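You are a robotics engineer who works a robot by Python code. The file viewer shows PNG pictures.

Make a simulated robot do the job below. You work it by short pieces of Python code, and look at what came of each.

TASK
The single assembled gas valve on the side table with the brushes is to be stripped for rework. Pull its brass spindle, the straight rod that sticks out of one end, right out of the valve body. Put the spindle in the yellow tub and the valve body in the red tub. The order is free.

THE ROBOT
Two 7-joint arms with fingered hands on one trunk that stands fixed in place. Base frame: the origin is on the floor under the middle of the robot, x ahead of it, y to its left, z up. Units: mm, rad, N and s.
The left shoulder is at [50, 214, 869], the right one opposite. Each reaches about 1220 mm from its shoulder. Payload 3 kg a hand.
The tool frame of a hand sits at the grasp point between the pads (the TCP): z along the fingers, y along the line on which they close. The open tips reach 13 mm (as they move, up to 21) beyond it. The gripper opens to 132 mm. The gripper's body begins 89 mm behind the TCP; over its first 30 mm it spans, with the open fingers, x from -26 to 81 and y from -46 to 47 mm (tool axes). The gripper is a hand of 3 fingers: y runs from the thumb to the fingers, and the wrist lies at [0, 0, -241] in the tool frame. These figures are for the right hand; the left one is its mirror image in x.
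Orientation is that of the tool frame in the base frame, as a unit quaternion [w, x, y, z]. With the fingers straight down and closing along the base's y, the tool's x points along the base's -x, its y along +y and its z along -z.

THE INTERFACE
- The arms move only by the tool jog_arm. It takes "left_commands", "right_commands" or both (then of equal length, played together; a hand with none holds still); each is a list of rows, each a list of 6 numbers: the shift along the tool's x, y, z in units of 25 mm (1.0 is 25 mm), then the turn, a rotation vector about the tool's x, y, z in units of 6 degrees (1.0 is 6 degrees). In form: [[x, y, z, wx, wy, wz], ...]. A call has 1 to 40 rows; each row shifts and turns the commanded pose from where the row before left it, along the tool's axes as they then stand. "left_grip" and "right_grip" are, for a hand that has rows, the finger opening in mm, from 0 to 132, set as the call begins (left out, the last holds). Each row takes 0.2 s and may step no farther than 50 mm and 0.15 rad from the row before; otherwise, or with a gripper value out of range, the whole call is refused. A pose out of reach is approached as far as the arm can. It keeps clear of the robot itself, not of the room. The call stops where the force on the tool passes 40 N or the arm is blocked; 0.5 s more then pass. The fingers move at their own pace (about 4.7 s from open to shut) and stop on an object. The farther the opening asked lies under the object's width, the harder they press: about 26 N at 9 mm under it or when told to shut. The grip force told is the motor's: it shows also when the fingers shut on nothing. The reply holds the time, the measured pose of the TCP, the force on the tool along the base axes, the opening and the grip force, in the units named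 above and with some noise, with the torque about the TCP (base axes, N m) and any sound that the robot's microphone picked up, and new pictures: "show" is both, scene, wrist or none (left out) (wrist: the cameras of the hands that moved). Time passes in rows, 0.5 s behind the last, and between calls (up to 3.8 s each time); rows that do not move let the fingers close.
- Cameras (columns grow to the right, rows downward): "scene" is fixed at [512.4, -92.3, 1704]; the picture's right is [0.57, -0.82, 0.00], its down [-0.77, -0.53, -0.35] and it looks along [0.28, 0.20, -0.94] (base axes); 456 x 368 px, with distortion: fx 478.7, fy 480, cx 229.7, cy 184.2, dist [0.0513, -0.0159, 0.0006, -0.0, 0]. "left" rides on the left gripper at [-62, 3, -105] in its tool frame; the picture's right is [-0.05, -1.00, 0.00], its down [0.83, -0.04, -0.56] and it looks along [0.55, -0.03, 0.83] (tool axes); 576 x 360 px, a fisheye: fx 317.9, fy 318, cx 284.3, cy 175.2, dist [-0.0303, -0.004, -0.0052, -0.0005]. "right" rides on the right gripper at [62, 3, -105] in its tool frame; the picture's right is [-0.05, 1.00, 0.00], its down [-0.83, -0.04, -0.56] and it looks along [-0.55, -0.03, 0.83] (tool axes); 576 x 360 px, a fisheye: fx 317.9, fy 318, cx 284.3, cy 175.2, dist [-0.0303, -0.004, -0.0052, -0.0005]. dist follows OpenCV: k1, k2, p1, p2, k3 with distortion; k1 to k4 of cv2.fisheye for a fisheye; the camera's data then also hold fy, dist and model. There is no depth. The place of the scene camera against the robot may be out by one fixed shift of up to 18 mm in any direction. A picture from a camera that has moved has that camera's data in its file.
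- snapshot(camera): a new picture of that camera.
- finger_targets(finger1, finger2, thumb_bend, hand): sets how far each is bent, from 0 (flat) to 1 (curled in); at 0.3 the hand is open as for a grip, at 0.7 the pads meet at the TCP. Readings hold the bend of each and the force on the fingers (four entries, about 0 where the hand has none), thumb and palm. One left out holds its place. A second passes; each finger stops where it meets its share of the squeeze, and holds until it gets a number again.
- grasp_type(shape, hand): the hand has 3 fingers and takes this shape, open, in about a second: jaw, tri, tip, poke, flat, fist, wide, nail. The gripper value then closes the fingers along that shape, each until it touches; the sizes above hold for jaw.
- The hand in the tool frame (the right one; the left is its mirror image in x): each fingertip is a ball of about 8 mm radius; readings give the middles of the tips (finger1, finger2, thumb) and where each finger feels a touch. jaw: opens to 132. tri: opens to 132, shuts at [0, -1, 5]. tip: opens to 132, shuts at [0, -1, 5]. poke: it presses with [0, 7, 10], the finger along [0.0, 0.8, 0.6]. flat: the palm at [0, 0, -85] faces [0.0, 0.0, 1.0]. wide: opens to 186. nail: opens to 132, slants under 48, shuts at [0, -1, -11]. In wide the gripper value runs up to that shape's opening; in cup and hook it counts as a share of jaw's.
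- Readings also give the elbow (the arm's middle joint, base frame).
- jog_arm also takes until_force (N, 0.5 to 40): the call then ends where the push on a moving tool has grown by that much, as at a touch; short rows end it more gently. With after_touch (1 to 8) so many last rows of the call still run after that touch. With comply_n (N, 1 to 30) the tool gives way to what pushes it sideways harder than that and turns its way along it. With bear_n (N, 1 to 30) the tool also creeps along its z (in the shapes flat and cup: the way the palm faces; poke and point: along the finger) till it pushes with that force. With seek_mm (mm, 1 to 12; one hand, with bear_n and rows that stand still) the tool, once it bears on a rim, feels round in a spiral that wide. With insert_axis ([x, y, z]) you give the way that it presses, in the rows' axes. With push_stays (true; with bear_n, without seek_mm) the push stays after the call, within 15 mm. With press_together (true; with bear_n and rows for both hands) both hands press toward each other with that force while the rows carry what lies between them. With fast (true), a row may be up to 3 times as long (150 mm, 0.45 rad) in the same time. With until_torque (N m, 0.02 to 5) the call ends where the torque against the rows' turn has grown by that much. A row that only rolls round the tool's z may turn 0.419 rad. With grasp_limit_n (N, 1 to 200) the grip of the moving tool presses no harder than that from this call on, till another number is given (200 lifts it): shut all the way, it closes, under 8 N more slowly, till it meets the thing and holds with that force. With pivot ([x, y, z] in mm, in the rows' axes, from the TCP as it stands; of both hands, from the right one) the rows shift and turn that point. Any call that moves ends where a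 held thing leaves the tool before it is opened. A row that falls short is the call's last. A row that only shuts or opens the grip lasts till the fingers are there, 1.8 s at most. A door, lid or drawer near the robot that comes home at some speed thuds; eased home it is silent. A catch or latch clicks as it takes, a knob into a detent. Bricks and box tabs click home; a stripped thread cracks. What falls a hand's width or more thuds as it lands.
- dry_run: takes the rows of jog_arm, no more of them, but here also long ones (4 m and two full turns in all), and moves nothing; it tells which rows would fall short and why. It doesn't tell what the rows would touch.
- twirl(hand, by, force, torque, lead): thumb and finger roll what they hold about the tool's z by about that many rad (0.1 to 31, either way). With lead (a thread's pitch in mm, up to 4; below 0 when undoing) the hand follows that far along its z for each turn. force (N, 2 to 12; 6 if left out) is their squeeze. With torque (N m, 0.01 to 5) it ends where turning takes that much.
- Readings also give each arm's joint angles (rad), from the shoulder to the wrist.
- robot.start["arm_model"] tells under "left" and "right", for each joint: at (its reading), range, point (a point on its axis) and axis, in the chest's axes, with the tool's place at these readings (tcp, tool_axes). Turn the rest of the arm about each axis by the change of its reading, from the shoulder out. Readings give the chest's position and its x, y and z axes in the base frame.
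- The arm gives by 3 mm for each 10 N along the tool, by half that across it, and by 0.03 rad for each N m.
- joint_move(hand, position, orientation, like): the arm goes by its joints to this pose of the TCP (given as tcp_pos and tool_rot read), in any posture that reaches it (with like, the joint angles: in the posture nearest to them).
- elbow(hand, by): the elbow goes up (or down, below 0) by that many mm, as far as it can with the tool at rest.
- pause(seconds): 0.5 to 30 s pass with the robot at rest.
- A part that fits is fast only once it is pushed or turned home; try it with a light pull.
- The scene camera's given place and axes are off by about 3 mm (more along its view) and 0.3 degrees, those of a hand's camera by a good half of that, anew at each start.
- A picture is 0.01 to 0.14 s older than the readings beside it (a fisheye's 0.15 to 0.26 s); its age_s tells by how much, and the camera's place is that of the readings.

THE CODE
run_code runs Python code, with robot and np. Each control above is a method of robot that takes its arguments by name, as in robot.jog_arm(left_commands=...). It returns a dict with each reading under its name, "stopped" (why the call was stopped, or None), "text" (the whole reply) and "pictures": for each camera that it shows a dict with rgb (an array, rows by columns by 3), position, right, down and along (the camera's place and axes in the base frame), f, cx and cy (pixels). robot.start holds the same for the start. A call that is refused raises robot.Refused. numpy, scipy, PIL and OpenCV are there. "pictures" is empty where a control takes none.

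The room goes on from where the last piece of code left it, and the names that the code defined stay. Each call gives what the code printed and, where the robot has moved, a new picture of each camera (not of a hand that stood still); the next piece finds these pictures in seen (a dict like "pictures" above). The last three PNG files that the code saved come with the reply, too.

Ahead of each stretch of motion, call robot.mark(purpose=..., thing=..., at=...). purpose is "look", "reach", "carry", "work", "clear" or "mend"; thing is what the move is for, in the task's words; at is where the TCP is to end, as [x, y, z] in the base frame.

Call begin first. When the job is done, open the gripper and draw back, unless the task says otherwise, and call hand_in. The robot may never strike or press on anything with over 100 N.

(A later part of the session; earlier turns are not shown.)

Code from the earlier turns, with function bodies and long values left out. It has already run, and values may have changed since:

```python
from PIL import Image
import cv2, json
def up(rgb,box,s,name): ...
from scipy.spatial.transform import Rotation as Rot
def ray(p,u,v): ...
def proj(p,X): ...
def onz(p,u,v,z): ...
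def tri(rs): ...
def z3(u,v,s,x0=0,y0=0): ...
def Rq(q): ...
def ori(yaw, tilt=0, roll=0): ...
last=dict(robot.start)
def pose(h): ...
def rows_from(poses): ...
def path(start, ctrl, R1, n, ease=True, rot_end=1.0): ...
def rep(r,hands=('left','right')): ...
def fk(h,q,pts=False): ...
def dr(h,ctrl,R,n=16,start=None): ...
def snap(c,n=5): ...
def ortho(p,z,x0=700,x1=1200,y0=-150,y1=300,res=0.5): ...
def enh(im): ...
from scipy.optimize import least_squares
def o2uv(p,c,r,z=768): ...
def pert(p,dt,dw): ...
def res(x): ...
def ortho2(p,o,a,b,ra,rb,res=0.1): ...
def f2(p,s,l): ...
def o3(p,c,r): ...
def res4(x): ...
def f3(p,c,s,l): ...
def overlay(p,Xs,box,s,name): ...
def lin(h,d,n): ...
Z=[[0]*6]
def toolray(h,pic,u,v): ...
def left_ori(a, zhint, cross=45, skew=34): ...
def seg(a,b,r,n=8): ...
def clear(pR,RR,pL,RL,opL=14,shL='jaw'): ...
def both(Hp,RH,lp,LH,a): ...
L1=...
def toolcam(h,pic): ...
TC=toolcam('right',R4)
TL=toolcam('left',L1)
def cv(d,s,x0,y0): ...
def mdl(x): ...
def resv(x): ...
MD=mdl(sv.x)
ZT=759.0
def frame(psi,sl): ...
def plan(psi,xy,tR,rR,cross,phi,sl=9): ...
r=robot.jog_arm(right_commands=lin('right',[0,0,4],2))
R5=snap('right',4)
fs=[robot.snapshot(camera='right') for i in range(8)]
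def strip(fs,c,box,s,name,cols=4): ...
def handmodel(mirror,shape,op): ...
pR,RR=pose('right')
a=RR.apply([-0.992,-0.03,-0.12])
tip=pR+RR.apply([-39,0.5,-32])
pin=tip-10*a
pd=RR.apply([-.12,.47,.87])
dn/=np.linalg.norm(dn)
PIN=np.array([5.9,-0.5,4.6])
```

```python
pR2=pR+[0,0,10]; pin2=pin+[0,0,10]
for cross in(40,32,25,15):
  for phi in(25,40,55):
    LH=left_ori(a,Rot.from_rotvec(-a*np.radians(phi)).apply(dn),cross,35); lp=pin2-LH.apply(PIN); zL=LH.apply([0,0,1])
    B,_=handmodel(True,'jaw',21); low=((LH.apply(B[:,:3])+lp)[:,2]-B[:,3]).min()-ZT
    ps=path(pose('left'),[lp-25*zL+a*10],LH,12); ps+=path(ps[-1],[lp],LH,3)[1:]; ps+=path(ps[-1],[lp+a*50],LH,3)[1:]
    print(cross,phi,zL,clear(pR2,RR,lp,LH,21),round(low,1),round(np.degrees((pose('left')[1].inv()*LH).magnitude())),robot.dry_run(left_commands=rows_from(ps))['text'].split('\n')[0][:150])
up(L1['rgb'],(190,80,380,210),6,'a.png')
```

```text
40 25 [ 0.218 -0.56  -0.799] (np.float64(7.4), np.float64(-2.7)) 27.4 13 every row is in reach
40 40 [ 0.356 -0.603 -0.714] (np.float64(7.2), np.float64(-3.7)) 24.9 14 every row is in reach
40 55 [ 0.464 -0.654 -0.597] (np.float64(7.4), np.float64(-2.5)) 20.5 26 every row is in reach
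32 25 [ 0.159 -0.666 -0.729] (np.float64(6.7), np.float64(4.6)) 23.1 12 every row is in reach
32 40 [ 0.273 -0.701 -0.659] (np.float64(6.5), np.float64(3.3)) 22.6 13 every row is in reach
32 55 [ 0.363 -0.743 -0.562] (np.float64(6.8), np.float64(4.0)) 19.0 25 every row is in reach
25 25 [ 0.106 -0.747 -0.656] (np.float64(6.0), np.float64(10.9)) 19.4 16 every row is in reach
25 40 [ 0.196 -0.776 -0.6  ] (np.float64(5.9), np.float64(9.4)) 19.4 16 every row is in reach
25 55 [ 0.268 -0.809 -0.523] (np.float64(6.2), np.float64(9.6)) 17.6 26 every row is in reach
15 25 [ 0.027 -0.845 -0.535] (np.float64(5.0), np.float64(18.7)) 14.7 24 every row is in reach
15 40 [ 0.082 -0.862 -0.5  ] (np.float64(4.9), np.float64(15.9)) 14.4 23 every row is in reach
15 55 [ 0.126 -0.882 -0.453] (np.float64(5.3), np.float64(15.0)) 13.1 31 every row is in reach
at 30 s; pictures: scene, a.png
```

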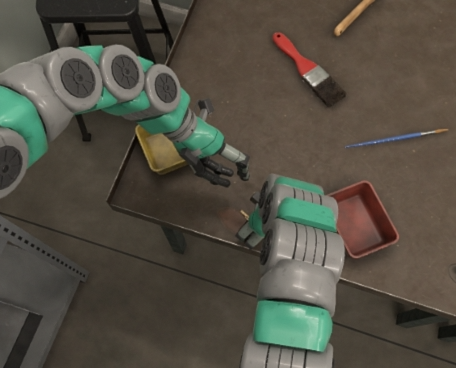

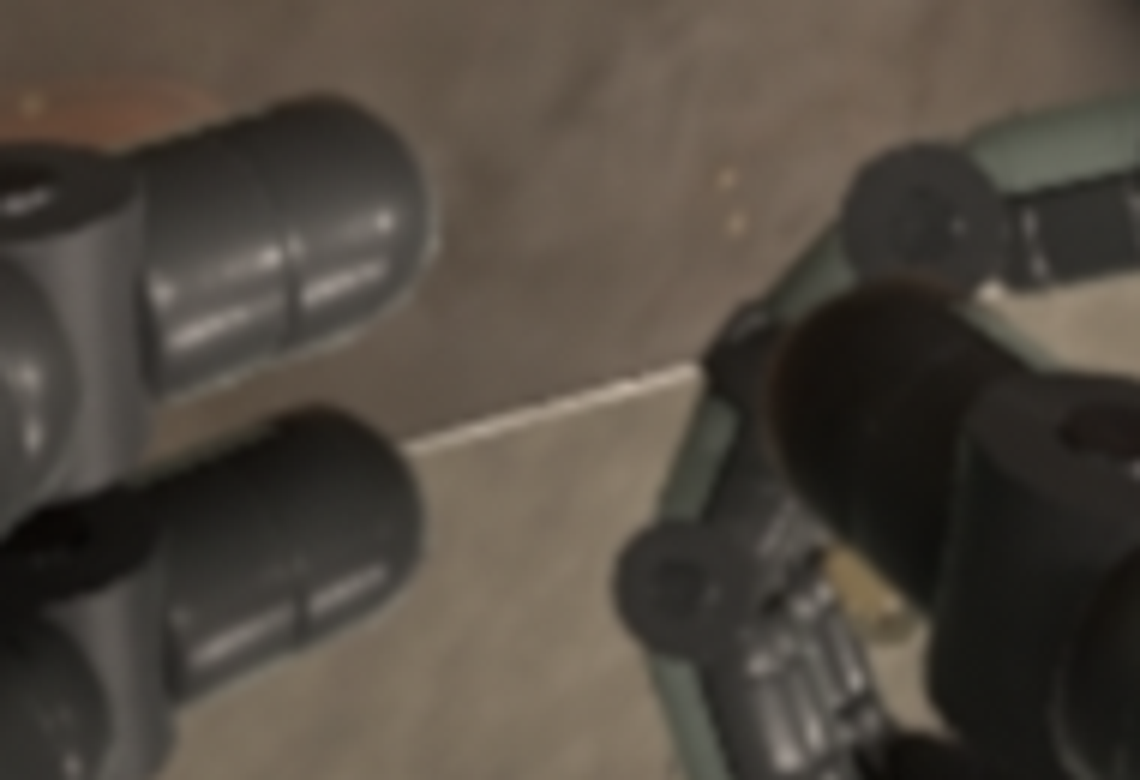

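```python
pin2=pin+[0,0,6]
LH=left_ori(a,Rot.from_rotvec(-a*np.radians(45)).apply(dn),25,35); lp=pin2-LH.apply(PIN); zL=LH.apply([0,0,1])
pre=lp+a*28
ps=path(pose('left'),[pre+a*25+[0,0,10],pre],LH,10)
print([clear(pR+[0,0,6],RR,*q,21) for q in ps[::2]])
ll=rows_from(ps); rr=lin('right',[0,0,6],3)+Z*7
t=robot.dry_run(right_commands=rr,left_commands=ll)['text'];print(t,pre)
if t.startswith('every'):
    robot.mark(purpose='reach',thing='brass spindle',at=list(lp))
    r=robot.jog_arm(right_commands=rr,left_commands=ll,right_grip=0,grasp_limit_n=8); rep(r)
```

```text
[(np.float64(62.1), np.float64(34.8)), (np.float64(60.1), np.float64(36.0)), (np.float64(58.0), np.float64(38.2)), (np.float64(54.5), np.float64(37.9)), (np.float64(42.2), np.float64(34.8)), (np.float64(33.8), np.float64(31.8))]
every row is in reach
left fingertips at the last pose, as now bent (base frame): [[790.0, 86.0, 796.0], [767.0, 80.0, 796.0], [784.0, 62.0, 829.0]]
right fingertips at the last pose, as now bent (base frame): [[752.0, 10.0, 776.0], [753.0, 34.0, 780.0], [794.0, 18.0, 781.0]] [779.181  75.734 816.498]
stopped None t 32.4
{'left_tcp_pos': [780.9, 76.5, 816.0], 'left_tool_rot': [0.062, -0.119, 0.879, -0.457], 'left_contact_force': [1.1, 0.1, 0.2], 'left_moment': [0.0, -0.01, 0.0], 'left_opening': 21.1, 'left_finger_force': 0.0, 'left_shape': 'jaw', 'left_bend': [0.63, 0.63, 0.64], 'left_finger forces': [0.0, 0.0, 0.1, 0.1, 0.1, 0.0], 'left_fingertips': [[-11.4, 18.7, 5.3], [11.2, 18.2, 5.0], [-0.2, -20.1, 4.3]], 'left_joint angles': [-0.197, 0.367, 0.319, 0.267, 0.756, 0.38, 1.054], 'left_elbow': [527.6, 306.0, 1145.1], "left joints allow a turn about the tool's z of": [4.189, -1.92]}
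{'right_tcp_pos': [772.9, 22.4, 769.5], 'right_tool_rot': [0.089, -0.676, 0.729, 0.057], 'right_contact_force': [-0.2, -0.1, -0.9], 'right_moment': [0.02, 0.03, -0.03], 'right_opening': 0.0, 'right_finger_force': 8.2, 'right_shape': 'nail', 'right_bend': [0.77, 0.77, 0.89], 'right_finger forces': [0.0, 0.0, 0.1, 0.0, 0.0, 0.0], 'right_fingertips': [[11.8, 1.5, -11.1], [-12.3, 2.5, -12.3], [0.4, -5.8, -13.6]], 'right_joint angles': [0.417, 0.436, -0.443, 0.073, 0.374, 0.438, -2.674], 'right_elbow': [540.6, -141.0, 1126.7], "right joints allow a turn about the tool's z of": [5.934, -0.349]}
{}
at 32 s; pictures: scene, right, left
```

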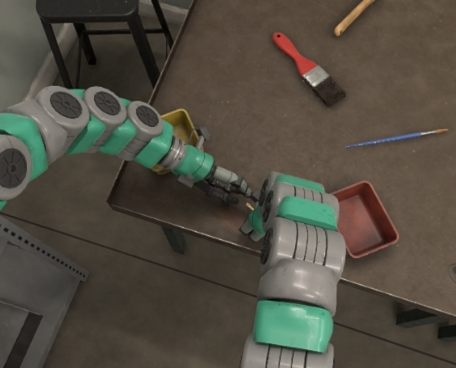

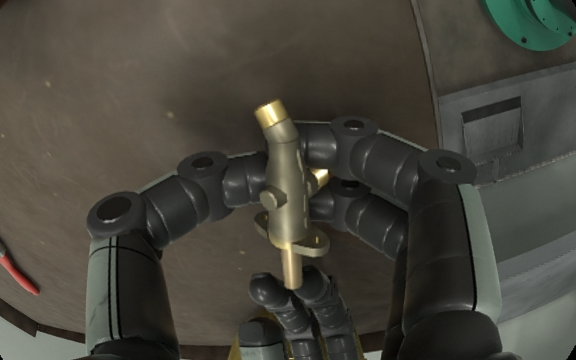

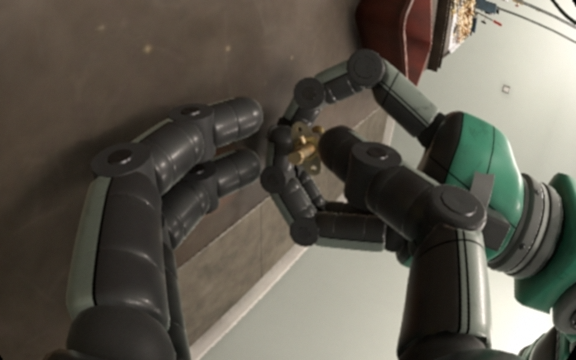

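```python
L3=snap('left');R6=snap('right');S6=snap('scene')
up(L3['rgb'],(220,90,370,210),8,'a.png');up(R6['rgb'],(200,90,400,360),4,'b.png');up(S6['rgb'],(130,110,290,250),7,'c.png')
```

```text
at 32 s; pictures: a.png, b.png, c.png
```

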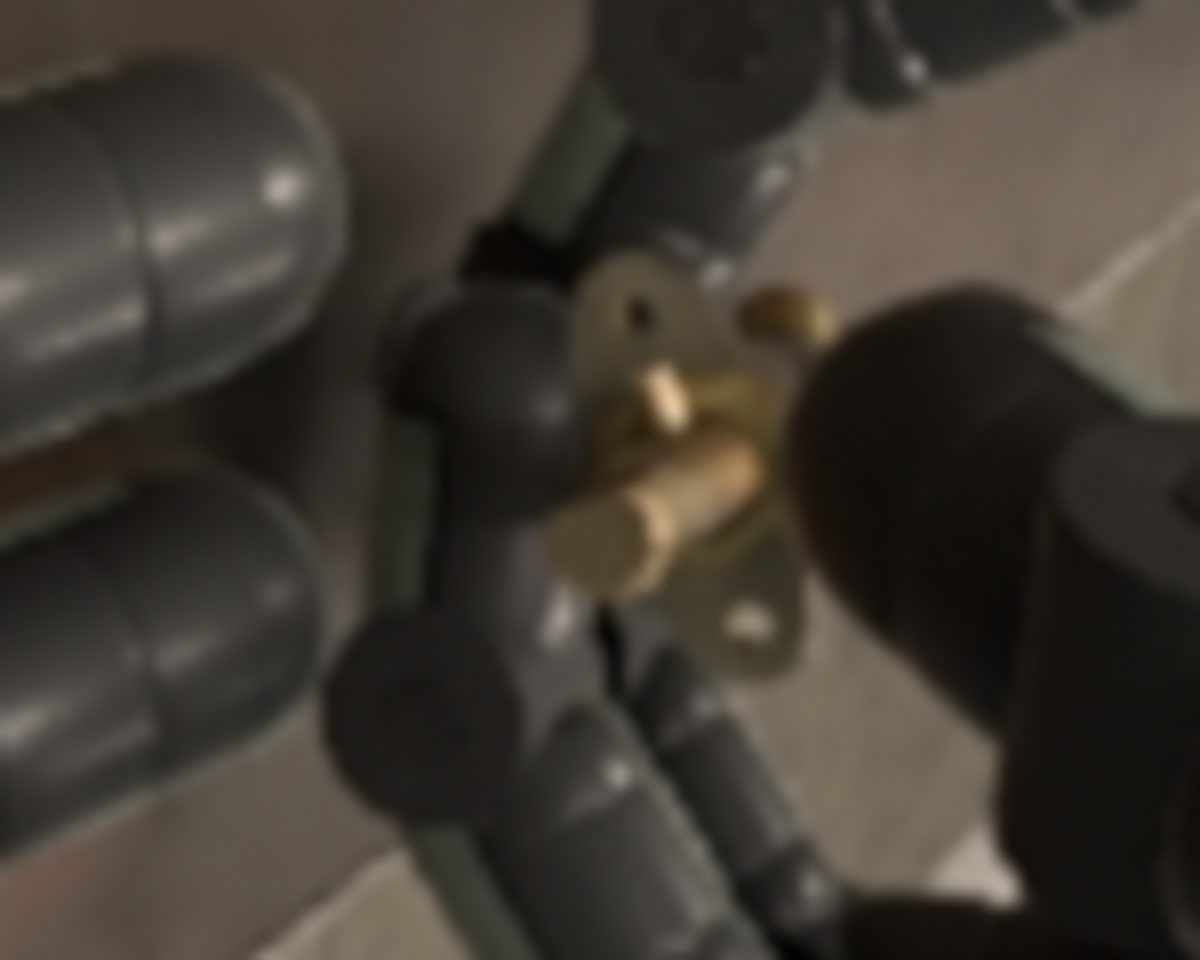

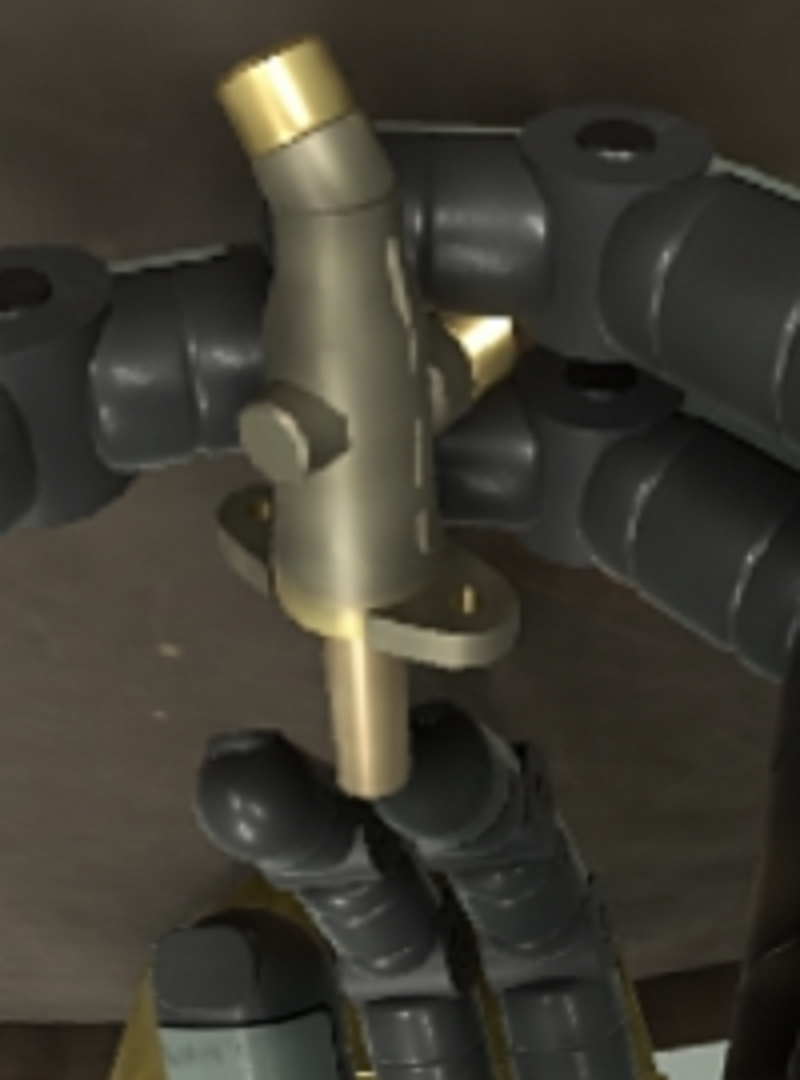

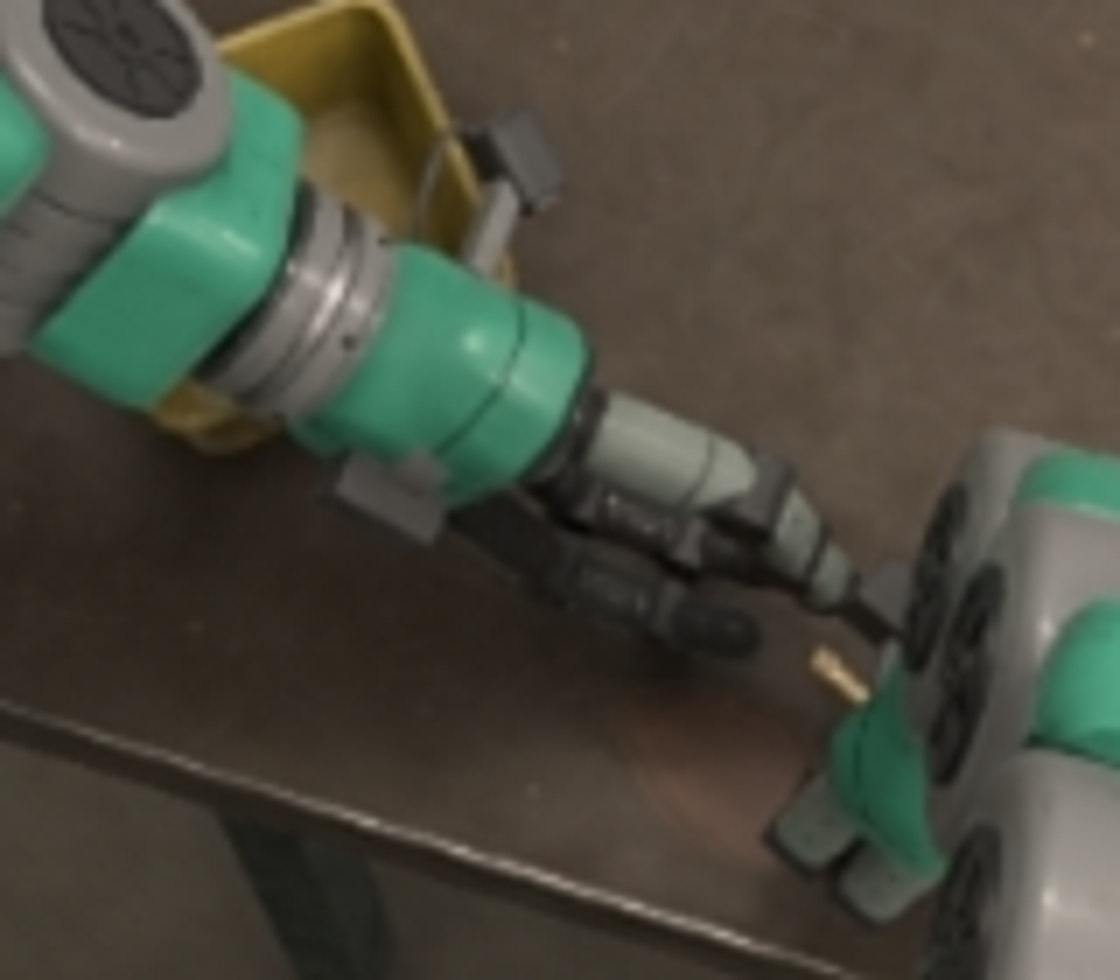

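```python
def cam_from(T,p,R,dt=np.zeros(3),dw=np.zeros(3)):
    q=pert(T,dt,dw); q['position']=p+R.apply(q['position'])
    for k in('right','down','along'): q[k]=R.apply(q[k])
    return q
def jointfit(oR,oL,ltips,rtips,t0,r0,verbose=True):
    pR,RR=pose('right');pL,RL=pose('left')
    def unpack(x):
        Rv=RR*Rot.from_rotvec(x[3:6])*Rot.from_matrix(np.diag([-1.,1,-1])); tv=pR+RR.apply(x[:3])
        pl=pL+x[7:10]; Rl=Rot.from_rotvec(x[10:13])*RL
        X={k:tv+Rv.apply(np.array(v)*x[6]) for k,v in MD.items()}
        X['h1f']=X['h1']+Rv.apply([2.5,0,0]);X['h2f']=X['h2']+Rv.apply([2.5,0,0]); X['tip']=X['tip']+Rv.apply([x[25],0,0])
        for k,v in ltips.items(): X[k]=pl+Rl.apply(v)
        for k,v in rtips.items(): X[k]=pR+RR.apply(v)
        return X,tv,Rv,pl,Rl,cam_from(TC,pR,RR,x[13:16],x[16:19]),cam_from(TL,pl,Rl,x[19:22],x[22:25])
    def f(x):
        X,tv,Rv,pl,Rl,cr,cl=unpack(x);out=[]
        for c,o in((cr,oR),(cl,oL)):
            for k,v in o.items(): out+=list((proj(c,X[k])[0]-v)/(1.5 if k[0] in 'LR' else 1.0))
        out+=[(x[6]-.97)/.02]+list(x[7:10]/2.5)+list(x[10:13]/.008)+list(x[13:16]/2)+list(x[16:19]/.004)+list(x[19:22]/2.5)+list(x[22:25]/.004)+[x[25]/1.5]
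        return np.array(out)
    s=least_squares(f,np.r_[t0,r0,.97,np.zeros(19)],x_scale='jac',loss='soft_l1')
    if verbose: print('cost',s.cost,'scale',s.x[6],'Lerr',s.x[7:10],'rcam',s.x[13:16],'lcam',s.x[19:22],'tip+',s.x[25]); print(s.fun[:-20].reshape(-1,2).T)
    return unpack(s.x),s.x
oL=cv(dict(tip=(602,545),h1f=(748,622),h2f=(640,317),N=(790,315),LB=(182,220),LA=(175,612),LT=(956,456),R2=(492,372)),8,220,90)
oR=cv(dict(N=(268,65),ring=(335,196),stub=(272,440),h1=(468,598),h2=(260,510),tip=(373,775),be=(358,570),LB=(262,800),LA=(440,772)),4,200,90)
lt=dict(LB=[-11.7,18.5,5.1],LA=[11.7,18.4,5.1],LT=[0,-20.1,4.3])
(X,tv,Rv,pl,Rl,cr,cl),xs=jointfit(oR,oL,lt,dict(R2=[-11.8,2.2,-12]),[-14,1,-28],[1,0,0])
pR,RR=pose('right')
print('right frame: be',RR.inv().apply(tv-pR),'axis',(RR.inv()*Rv).apply([1,0,0]),'port',(RR.inv()*Rv).apply([0,1,0]),'portend',RR.inv().apply(X['port']-pR))
print('left frame: tip',Rl.inv().apply(X['tip']-pl),'be',Rl.inv().apply(tv-pl),'axis',(Rl.inv()*Rv).apply([1,0,0]),'port',(Rl.inv()*Rv).apply([0,1,0]),'ear',(Rl.inv()*Rv).apply([0,0,1]))
print(Rv.apply([1,0,0]),np.linalg.norm(X['tip']-tv))
```

```text
cost 7.4096827136729 scale 0.9667968035954427 Lerr [-1.496 -0.636 -0.818] rcam [-0.644  1.328 -1.804] lcam [ 2.27   1.331 -0.957] tip+ 0.7497876416926302
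[[-0.699  0.308  0.118 -0.047  0.075  0.367  0.474 -0.65  -0.524  0.296  0.604 -0.162 -1.159 -0.587  0.809 -0.38   0.068]
 [-1.164  0.938  1.128 -0.466 -0.101  0.006 -0.137 -0.255  0.129 -0.542 -0.171 -0.742  0.575 -0.692  1.162  1.178  0.492]]
right frame: be [-14.221   2.505 -28.353] axis [-0.996  0.014 -0.093] port [-0.065  0.612  0.788] portend [ -0.928  13.496 -12.591]
left frame: tip [13.193 -3.932 18.172] be [ 21.164 -11.371  42.199] axis [-0.302  0.282 -0.911] port [0.47  0.875 0.115] ear [ 0.829 -0.393 -0.397]
[0.05  0.954 0.297] 26.384947505484583
at 32 s; pictures: none, as the robot has not moved
```

```python
aL=(Rl.inv()*Rv).apply([1,0,0]); PIN=np.array([6.0,-0.6,4.7])
sh=Rl.inv().apply(X['tip']-pl)-9.5*aL-PIN
pL,RL=pose('left'); goal=pL+RL.apply(sh); a=RL.apply(aL); print(sh)
ll=rows_from(path((pL,RL),[goal+a*14,goal],RL,6))
robot.mark(purpose='reach',thing='brass spindle',at=list(goal))
r=robot.jog_arm(left_commands=ll,left_grip=13,until_force=3); rep(r)
L4=snap('left');R7=snap('right')
up(L4['rgb'],(220,90,370,210),8,'a.png');up(R7['rgb'],(200,90,400,360),4,'b.png')
```

```text
[10.063 -6.01  22.123]
stopped None t 34.0
{'left_tcp_pos': [777.3, 51.5, 805.9], 'left_tool_rot': [0.062, -0.119, 0.879, -0.457], 'left_contact_force': [0.3, -0.1, -0.5], 'left_moment': [-0.01, 0.01, 0.01], 'left_opening': 11.6, 'left_finger_force': 0.0, 'left_shape': 'jaw', 'left_bend': [0.66, 0.66, 0.66], 'left_finger forces': [0.1, 0.0, 0.1, 0.0, 0.0, 0.0], 'left_fingertips': [[-12.2, 14.8, 6.7], [12.3, 14.1, 6.0], [-0.3, -15.5, 3.8]], 'left_joint angles': [-0.229, 0.365, 0.319, 0.278, 0.782, 0.365, 1.037], 'left_elbow': [526.6, 285.2, 1139.8], "left joints allow a turn about the tool's z of": [4.189, -1.92]}
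{'right_tcp_pos': [773.0, 22.4, 769.6], 'right_tool_rot': [0.091, -0.676, 0.729, 0.055], 'right_contact_force': [-0.5, 0.4, 0.7], 'right_moment': [0.0, 0.02, -0.02], 'right_opening': 0.0, 'right_finger_force': 7.8, 'right_shape': 'nail', 'right_bend': [0.77, 0.77, 0.89], 'right_finger forces': [0.0, 0.1, 0.1, 0.0, 0.0, 0.0], 'right_fingertips': [[12.2, 2.1, -11.7], [-12.3, 2.5, -12.3], [0.4, -5.8, -13.6]], 'right_joint angles': [0.417, 0.436, -0.443, 0.073, 0.374, 0.438, -2.674], 'right_elbow': [540.6, -141.0, 1126.7]}
{}
at 34 s; pictures: scene, left, a.png, b.png
```

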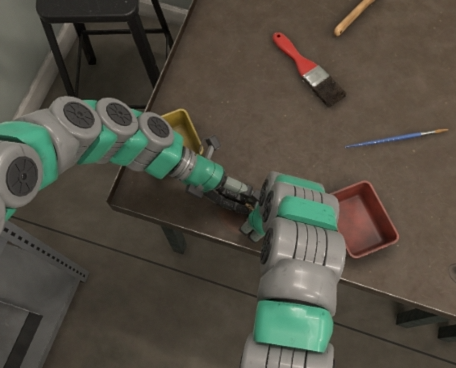

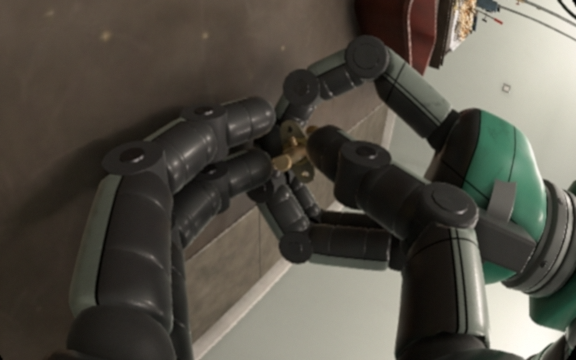

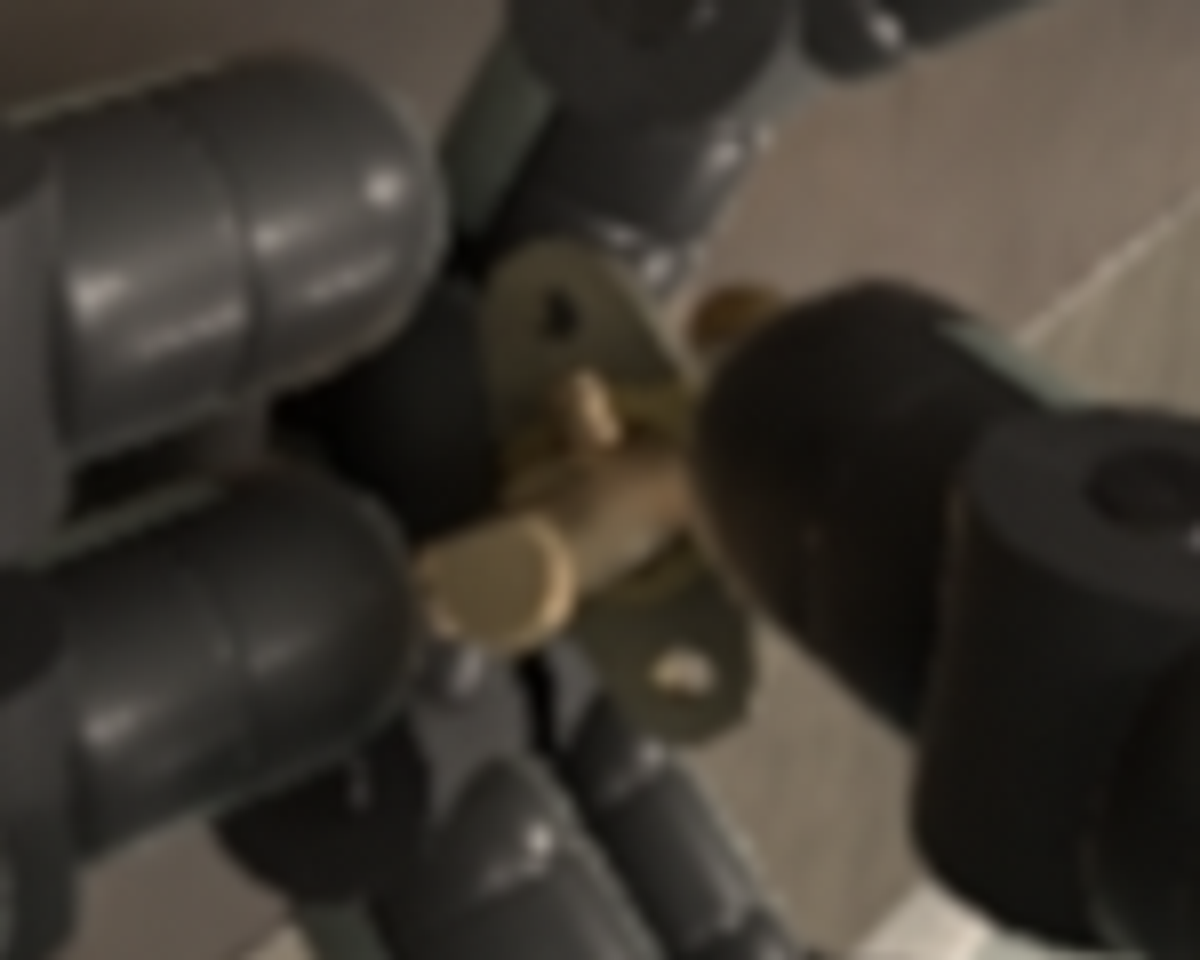

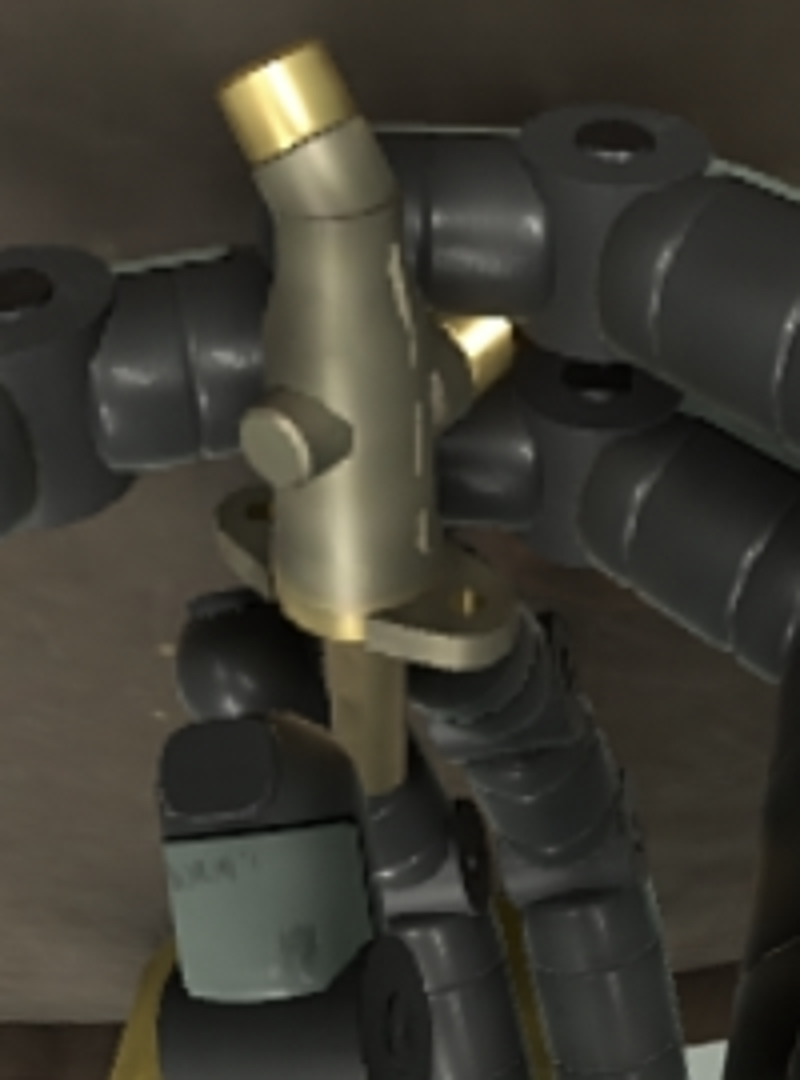

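```python
oL=cv(dict(tip=(497,578),h1f=(683,672),h2f=(560,312),N=(740,315),LB=(278,215),LA=(268,612),LT=(860,450)),8,220,90)
oR=cv(dict(N=(268,68),ring=(336,200),stub=(274,446),h1=(468,602),h2=(259,511),tip=(370,775),be=(358,573),LB=(253,665)),4,200,90)
lt=dict(LB=[-11.9,14.3,5.6],LA=[11.9,14.1,5.5],LT=[0,-15.5,4.1])
(X,tv,Rv,pl,Rl,cr,cl),xs=jointfit(oR,oL,lt,{},[-14,1,-28],[1,0,0])
aL=(Rl.inv()*Rv).apply([1,0,0]); tL=Rl.inv().apply(X['tip']-pl)
A_=np.array([11.9,8.3,5.3]);T_=np.array([0,-9.5,4.1]); n=(A_-T_)/np.linalg.norm(A_-T_); m=np.cross(aL,n);m/=np.linalg.norm(m); c=(A_+T_)/2+0.25*n
print(tL,aL,'depth',(tL-c)@aL,'side',(tL-c)@m,m,'normal',(tL-((tL-c)@aL)*aL-c)@n,'n.a',n@aL)
print((proj(cr,X['LT'])-[200,90])*4,(proj(cr,X['LA'])-[200,90])*4)
q=dict(cl);q['rgb']=L4['rgb']; overlay(q,[pl+Rl.apply(v) for v in (A_,T_,c)]+[X['tip']-s*Rv.apply([1,0,0]) for s in(0,10,26)],(220,90,370,210),8,'a.png')
```

```text
cost 5.456877829773648 scale 0.9724101951623989 Lerr [-0.317  0.531 -0.248] rcam [ 0.28  -0.235 -0.211] lcam [ 1.574  1.52  -2.473] tip+ 0.49067677908608026
[[-0.29   0.431 -0.104 -0.14  -0.085  0.466  0.211 -1.214  0.194  0.45  -0.235 -0.447 -0.699  0.402 -0.026]
 [-0.962  0.991  0.666 -0.726  0.309 -0.075 -0.201 -0.206  0.018 -0.42  -0.711  0.649 -0.656  0.989  1.205]]
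[ 2.731  2.501 -3.959] [-0.307  0.283 -0.909] depth 9.730732855761628 side -0.42039335681026785 [ 0.77  -0.487 -0.412] normal -0.08291897142333787 n.a 0.014041409819793658
[[265.447 804.32 ]] [[452.402 625.237]]
at 34 s; pictures: a.png
```

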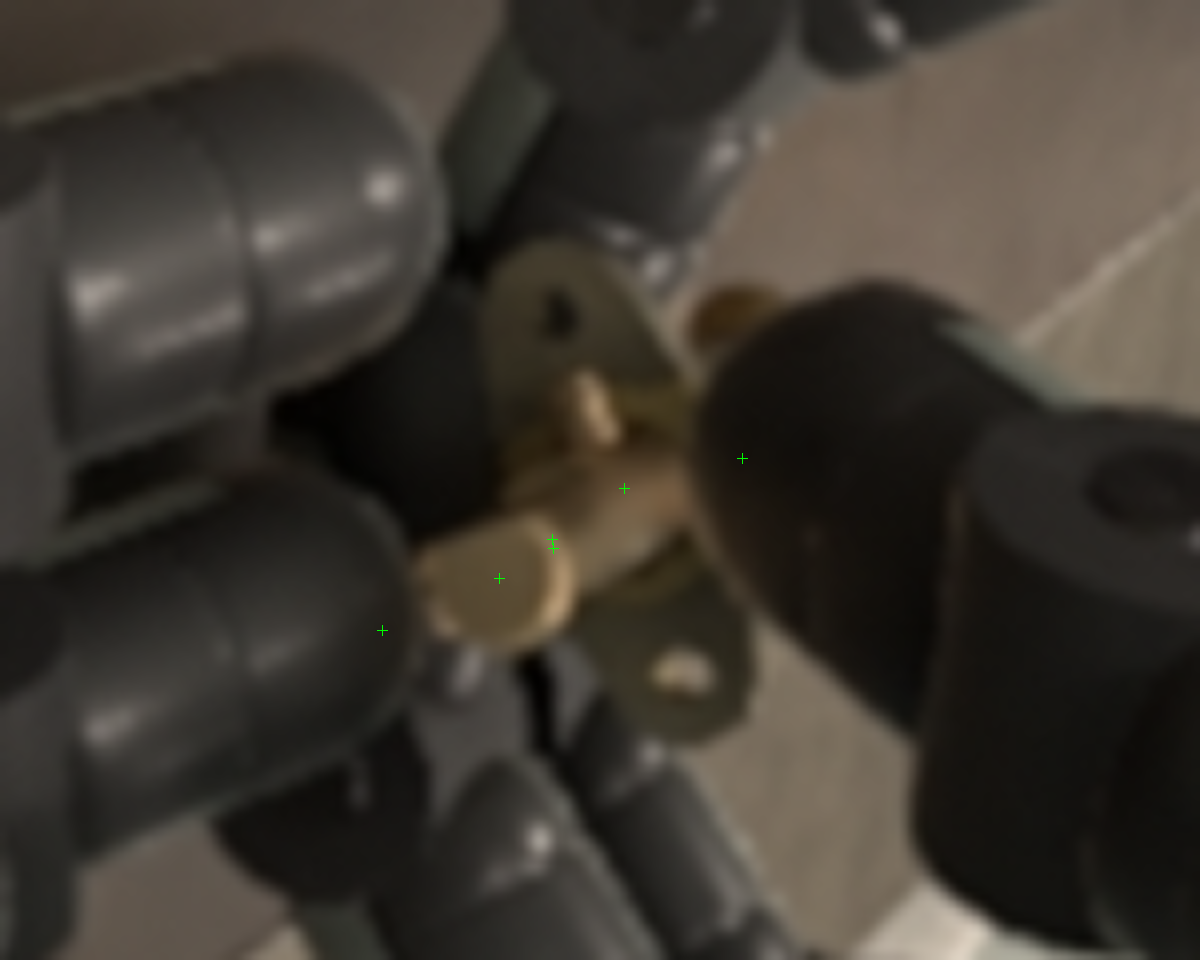

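```python
def duo(name,n=1):
    l=snap('left',n);r_=snap('right',n)
    A=cv2.resize(l['rgb'][80:230,220:370],None,fx=5.4,fy=5.4,interpolation=cv2.INTER_CUBIC);B=cv2.resize(r_['rgb'][90:360,200:400],None,fx=3,fy=3,interpolation=cv2.INTER_CUBIC)
    Image.fromarray(np.hstack([A,B])).save(name); return l,r_
def brief(r):
    last.update({k:v for k,v in r.items() if k!='pictures'})
    print('stopped',r['stopped'],'t',r.get('t'),{k:v for k,v in r.items() if not k.startswith(('left','right','chest')) and k not in('text','pictures','stopped','t')})
    for h in('left','right'): print(h,{k[len(h)+1:]:v for k,v in r.items() if k.startswith(h) and any(w in k for w in('tcp','force','opening','tips','touch','moment'))})
pL,RL=pose('left'); a=RL.apply(aL)
r=robot.jog_arm(left_commands=Z*2,left_grip=0,grasp_limit_n=16); brief(r); duo('a.png')
ff=r['left_finger forces']
if ff[1]>2 and ff[4]>2:
    robot.mark(purpose='work',thing='brass spindle',at=list(pL+a*40))
    r=robot.jog_arm(left_commands=lin('left',a*8,3),until_force=14); brief(r); duo('b.png')
```

```text
stopped None t 35.1 {}
left {'tcp_pos': [777.4, 51.6, 805.8], 'contact_force': [-0.5, -0.8, 0.5], 'mean force': [0.07, 0.35, 0.23], 'moment': [0.03, 0.03, -0.02], 'opening': 0.3, 'finger_force': 15.7, 'finger forces': [0.0, 9.9, 0.1, 0.0, 12.2, 0.1], 'fingertips': [[-11.1, 1.3, 1.8], [12.4, 8.4, 5.3], [0.8, -7.7, 2.5]], 'touch': [None, [8.3, 4.0, 5.8], [1.3, -1.4, 3.3]]}
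right {'tcp_pos': [773.0, 22.5, 769.7], 'contact_force': [-0.6, -0.2, 0.8], 'mean force': [0.27, 0.14, 0.05], 'moment': [-0.02, 0.02, -0.01], 'opening': 0.0, 'finger_force': 7.7, 'finger forces': [0.1, 0.0, 0.0, 0.0, 0.0, 0.0], 'fingertips': [[12.2, 1.0, -11.2], [-11.8, 2.0, -10.7], [0.4, -5.8, -13.6]]}
stopped None t 36.1 {}
left {'tcp_pos': [776.3, 60.8, 808.7], 'contact_force': [-0.1, -1.5, 0.1], 'moment': [-0.07, 0.03, 0.03], 'opening': 0.3, 'finger_force': 15.8, 'finger forces': [0.0, 12.2, 0.0, 0.0, 16.1, 0.0], 'fingertips': [[-11.6, -0.4, 2.6], [12.4, 8.4, 5.3], [0.5, -6.0, 2.5]], 'touch': [None, [8.1, 4.3, 4.6], [2.3, -2.0, 4.1]]}
right {'tcp_pos': [772.8, 22.7, 769.2], 'contact_force': [-0.4, 0.5, -0.8], 'moment': [-0.07, -0.03, -0.04], 'opening': 0.0, 'finger_force': 7.9, 'finger forces': [0.0, 3.3, 0.0, 0.0, 0.0, 0.1], 'fingertips': [[10.9, 2.6, -11.0], [-11.7, 2.7, -10.7], [0.7, -4.8, -12.7]], 'touch': [None, [-7.6, 4.8, -16.2], None]}
at 37 s; pictures: scene, left, a.png, b.png
```

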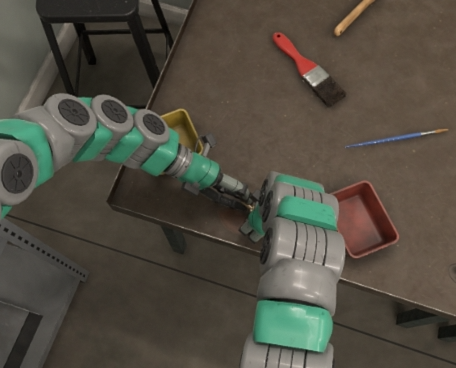

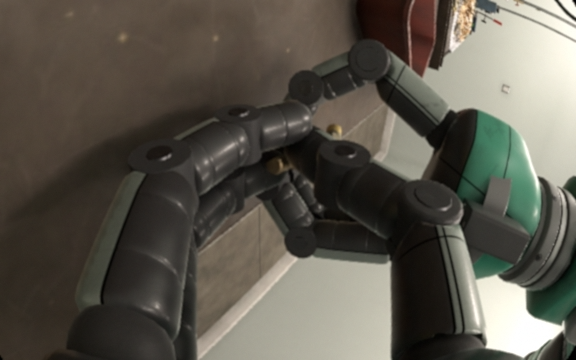

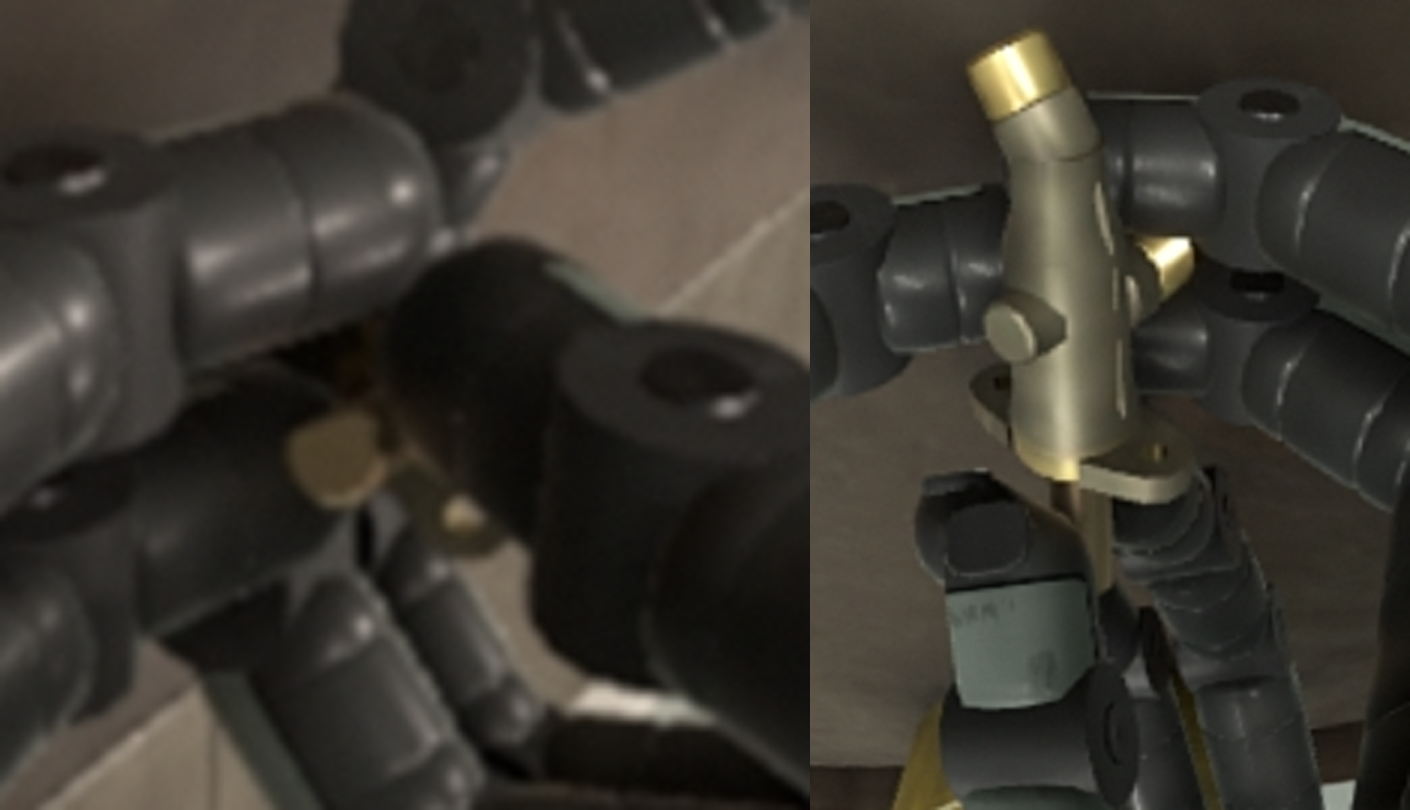

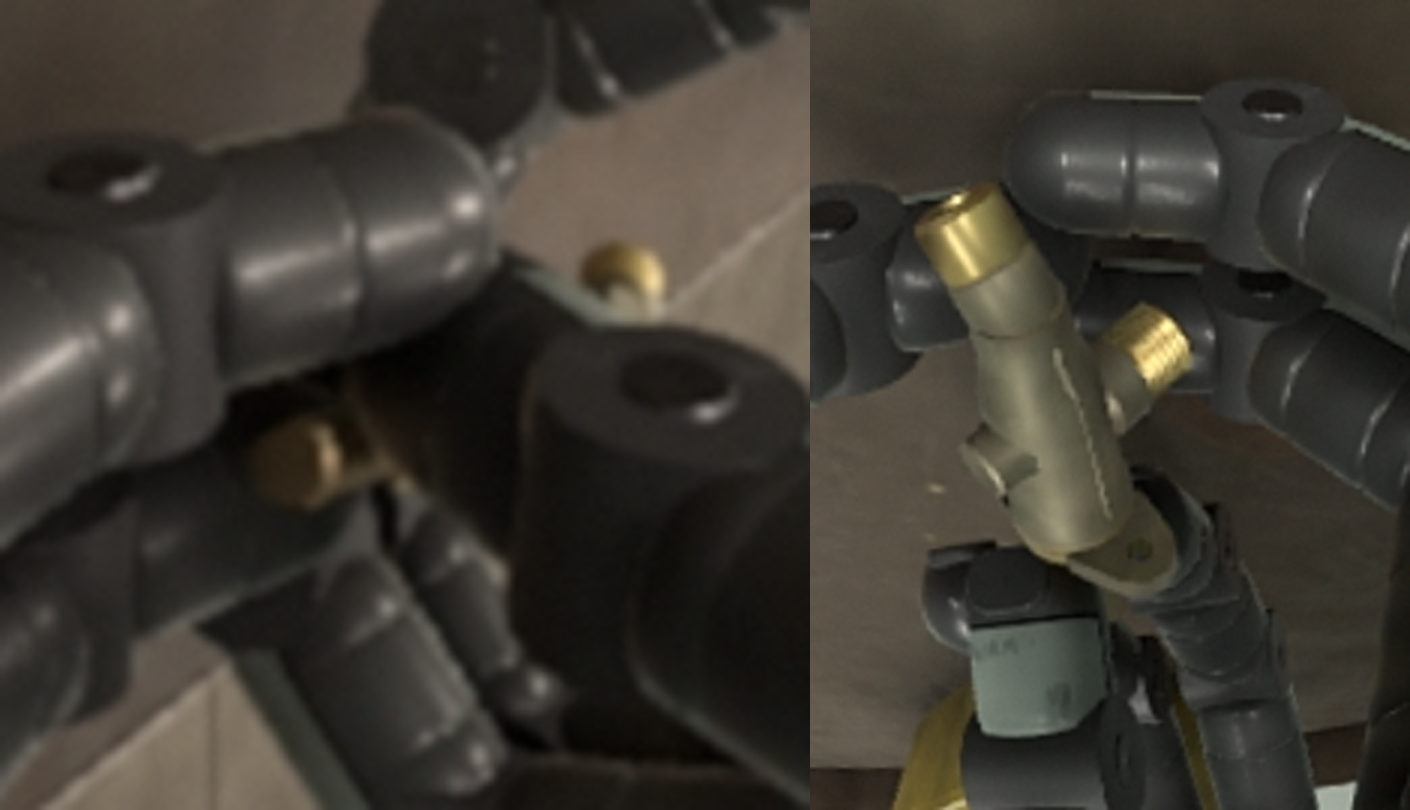

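```python
L5=snap('left');R8=snap('right');S8=snap('scene')
up(L5['rgb'],(220,90,370,210),8,'a.png');up(R8['rgb'],(200,90,400,360),4,'b.png');up(S8['rgb'],(200,170,290,250),12,'c.png')
```

```text
at 37 s; pictures: a.png, b.png, c.png
```

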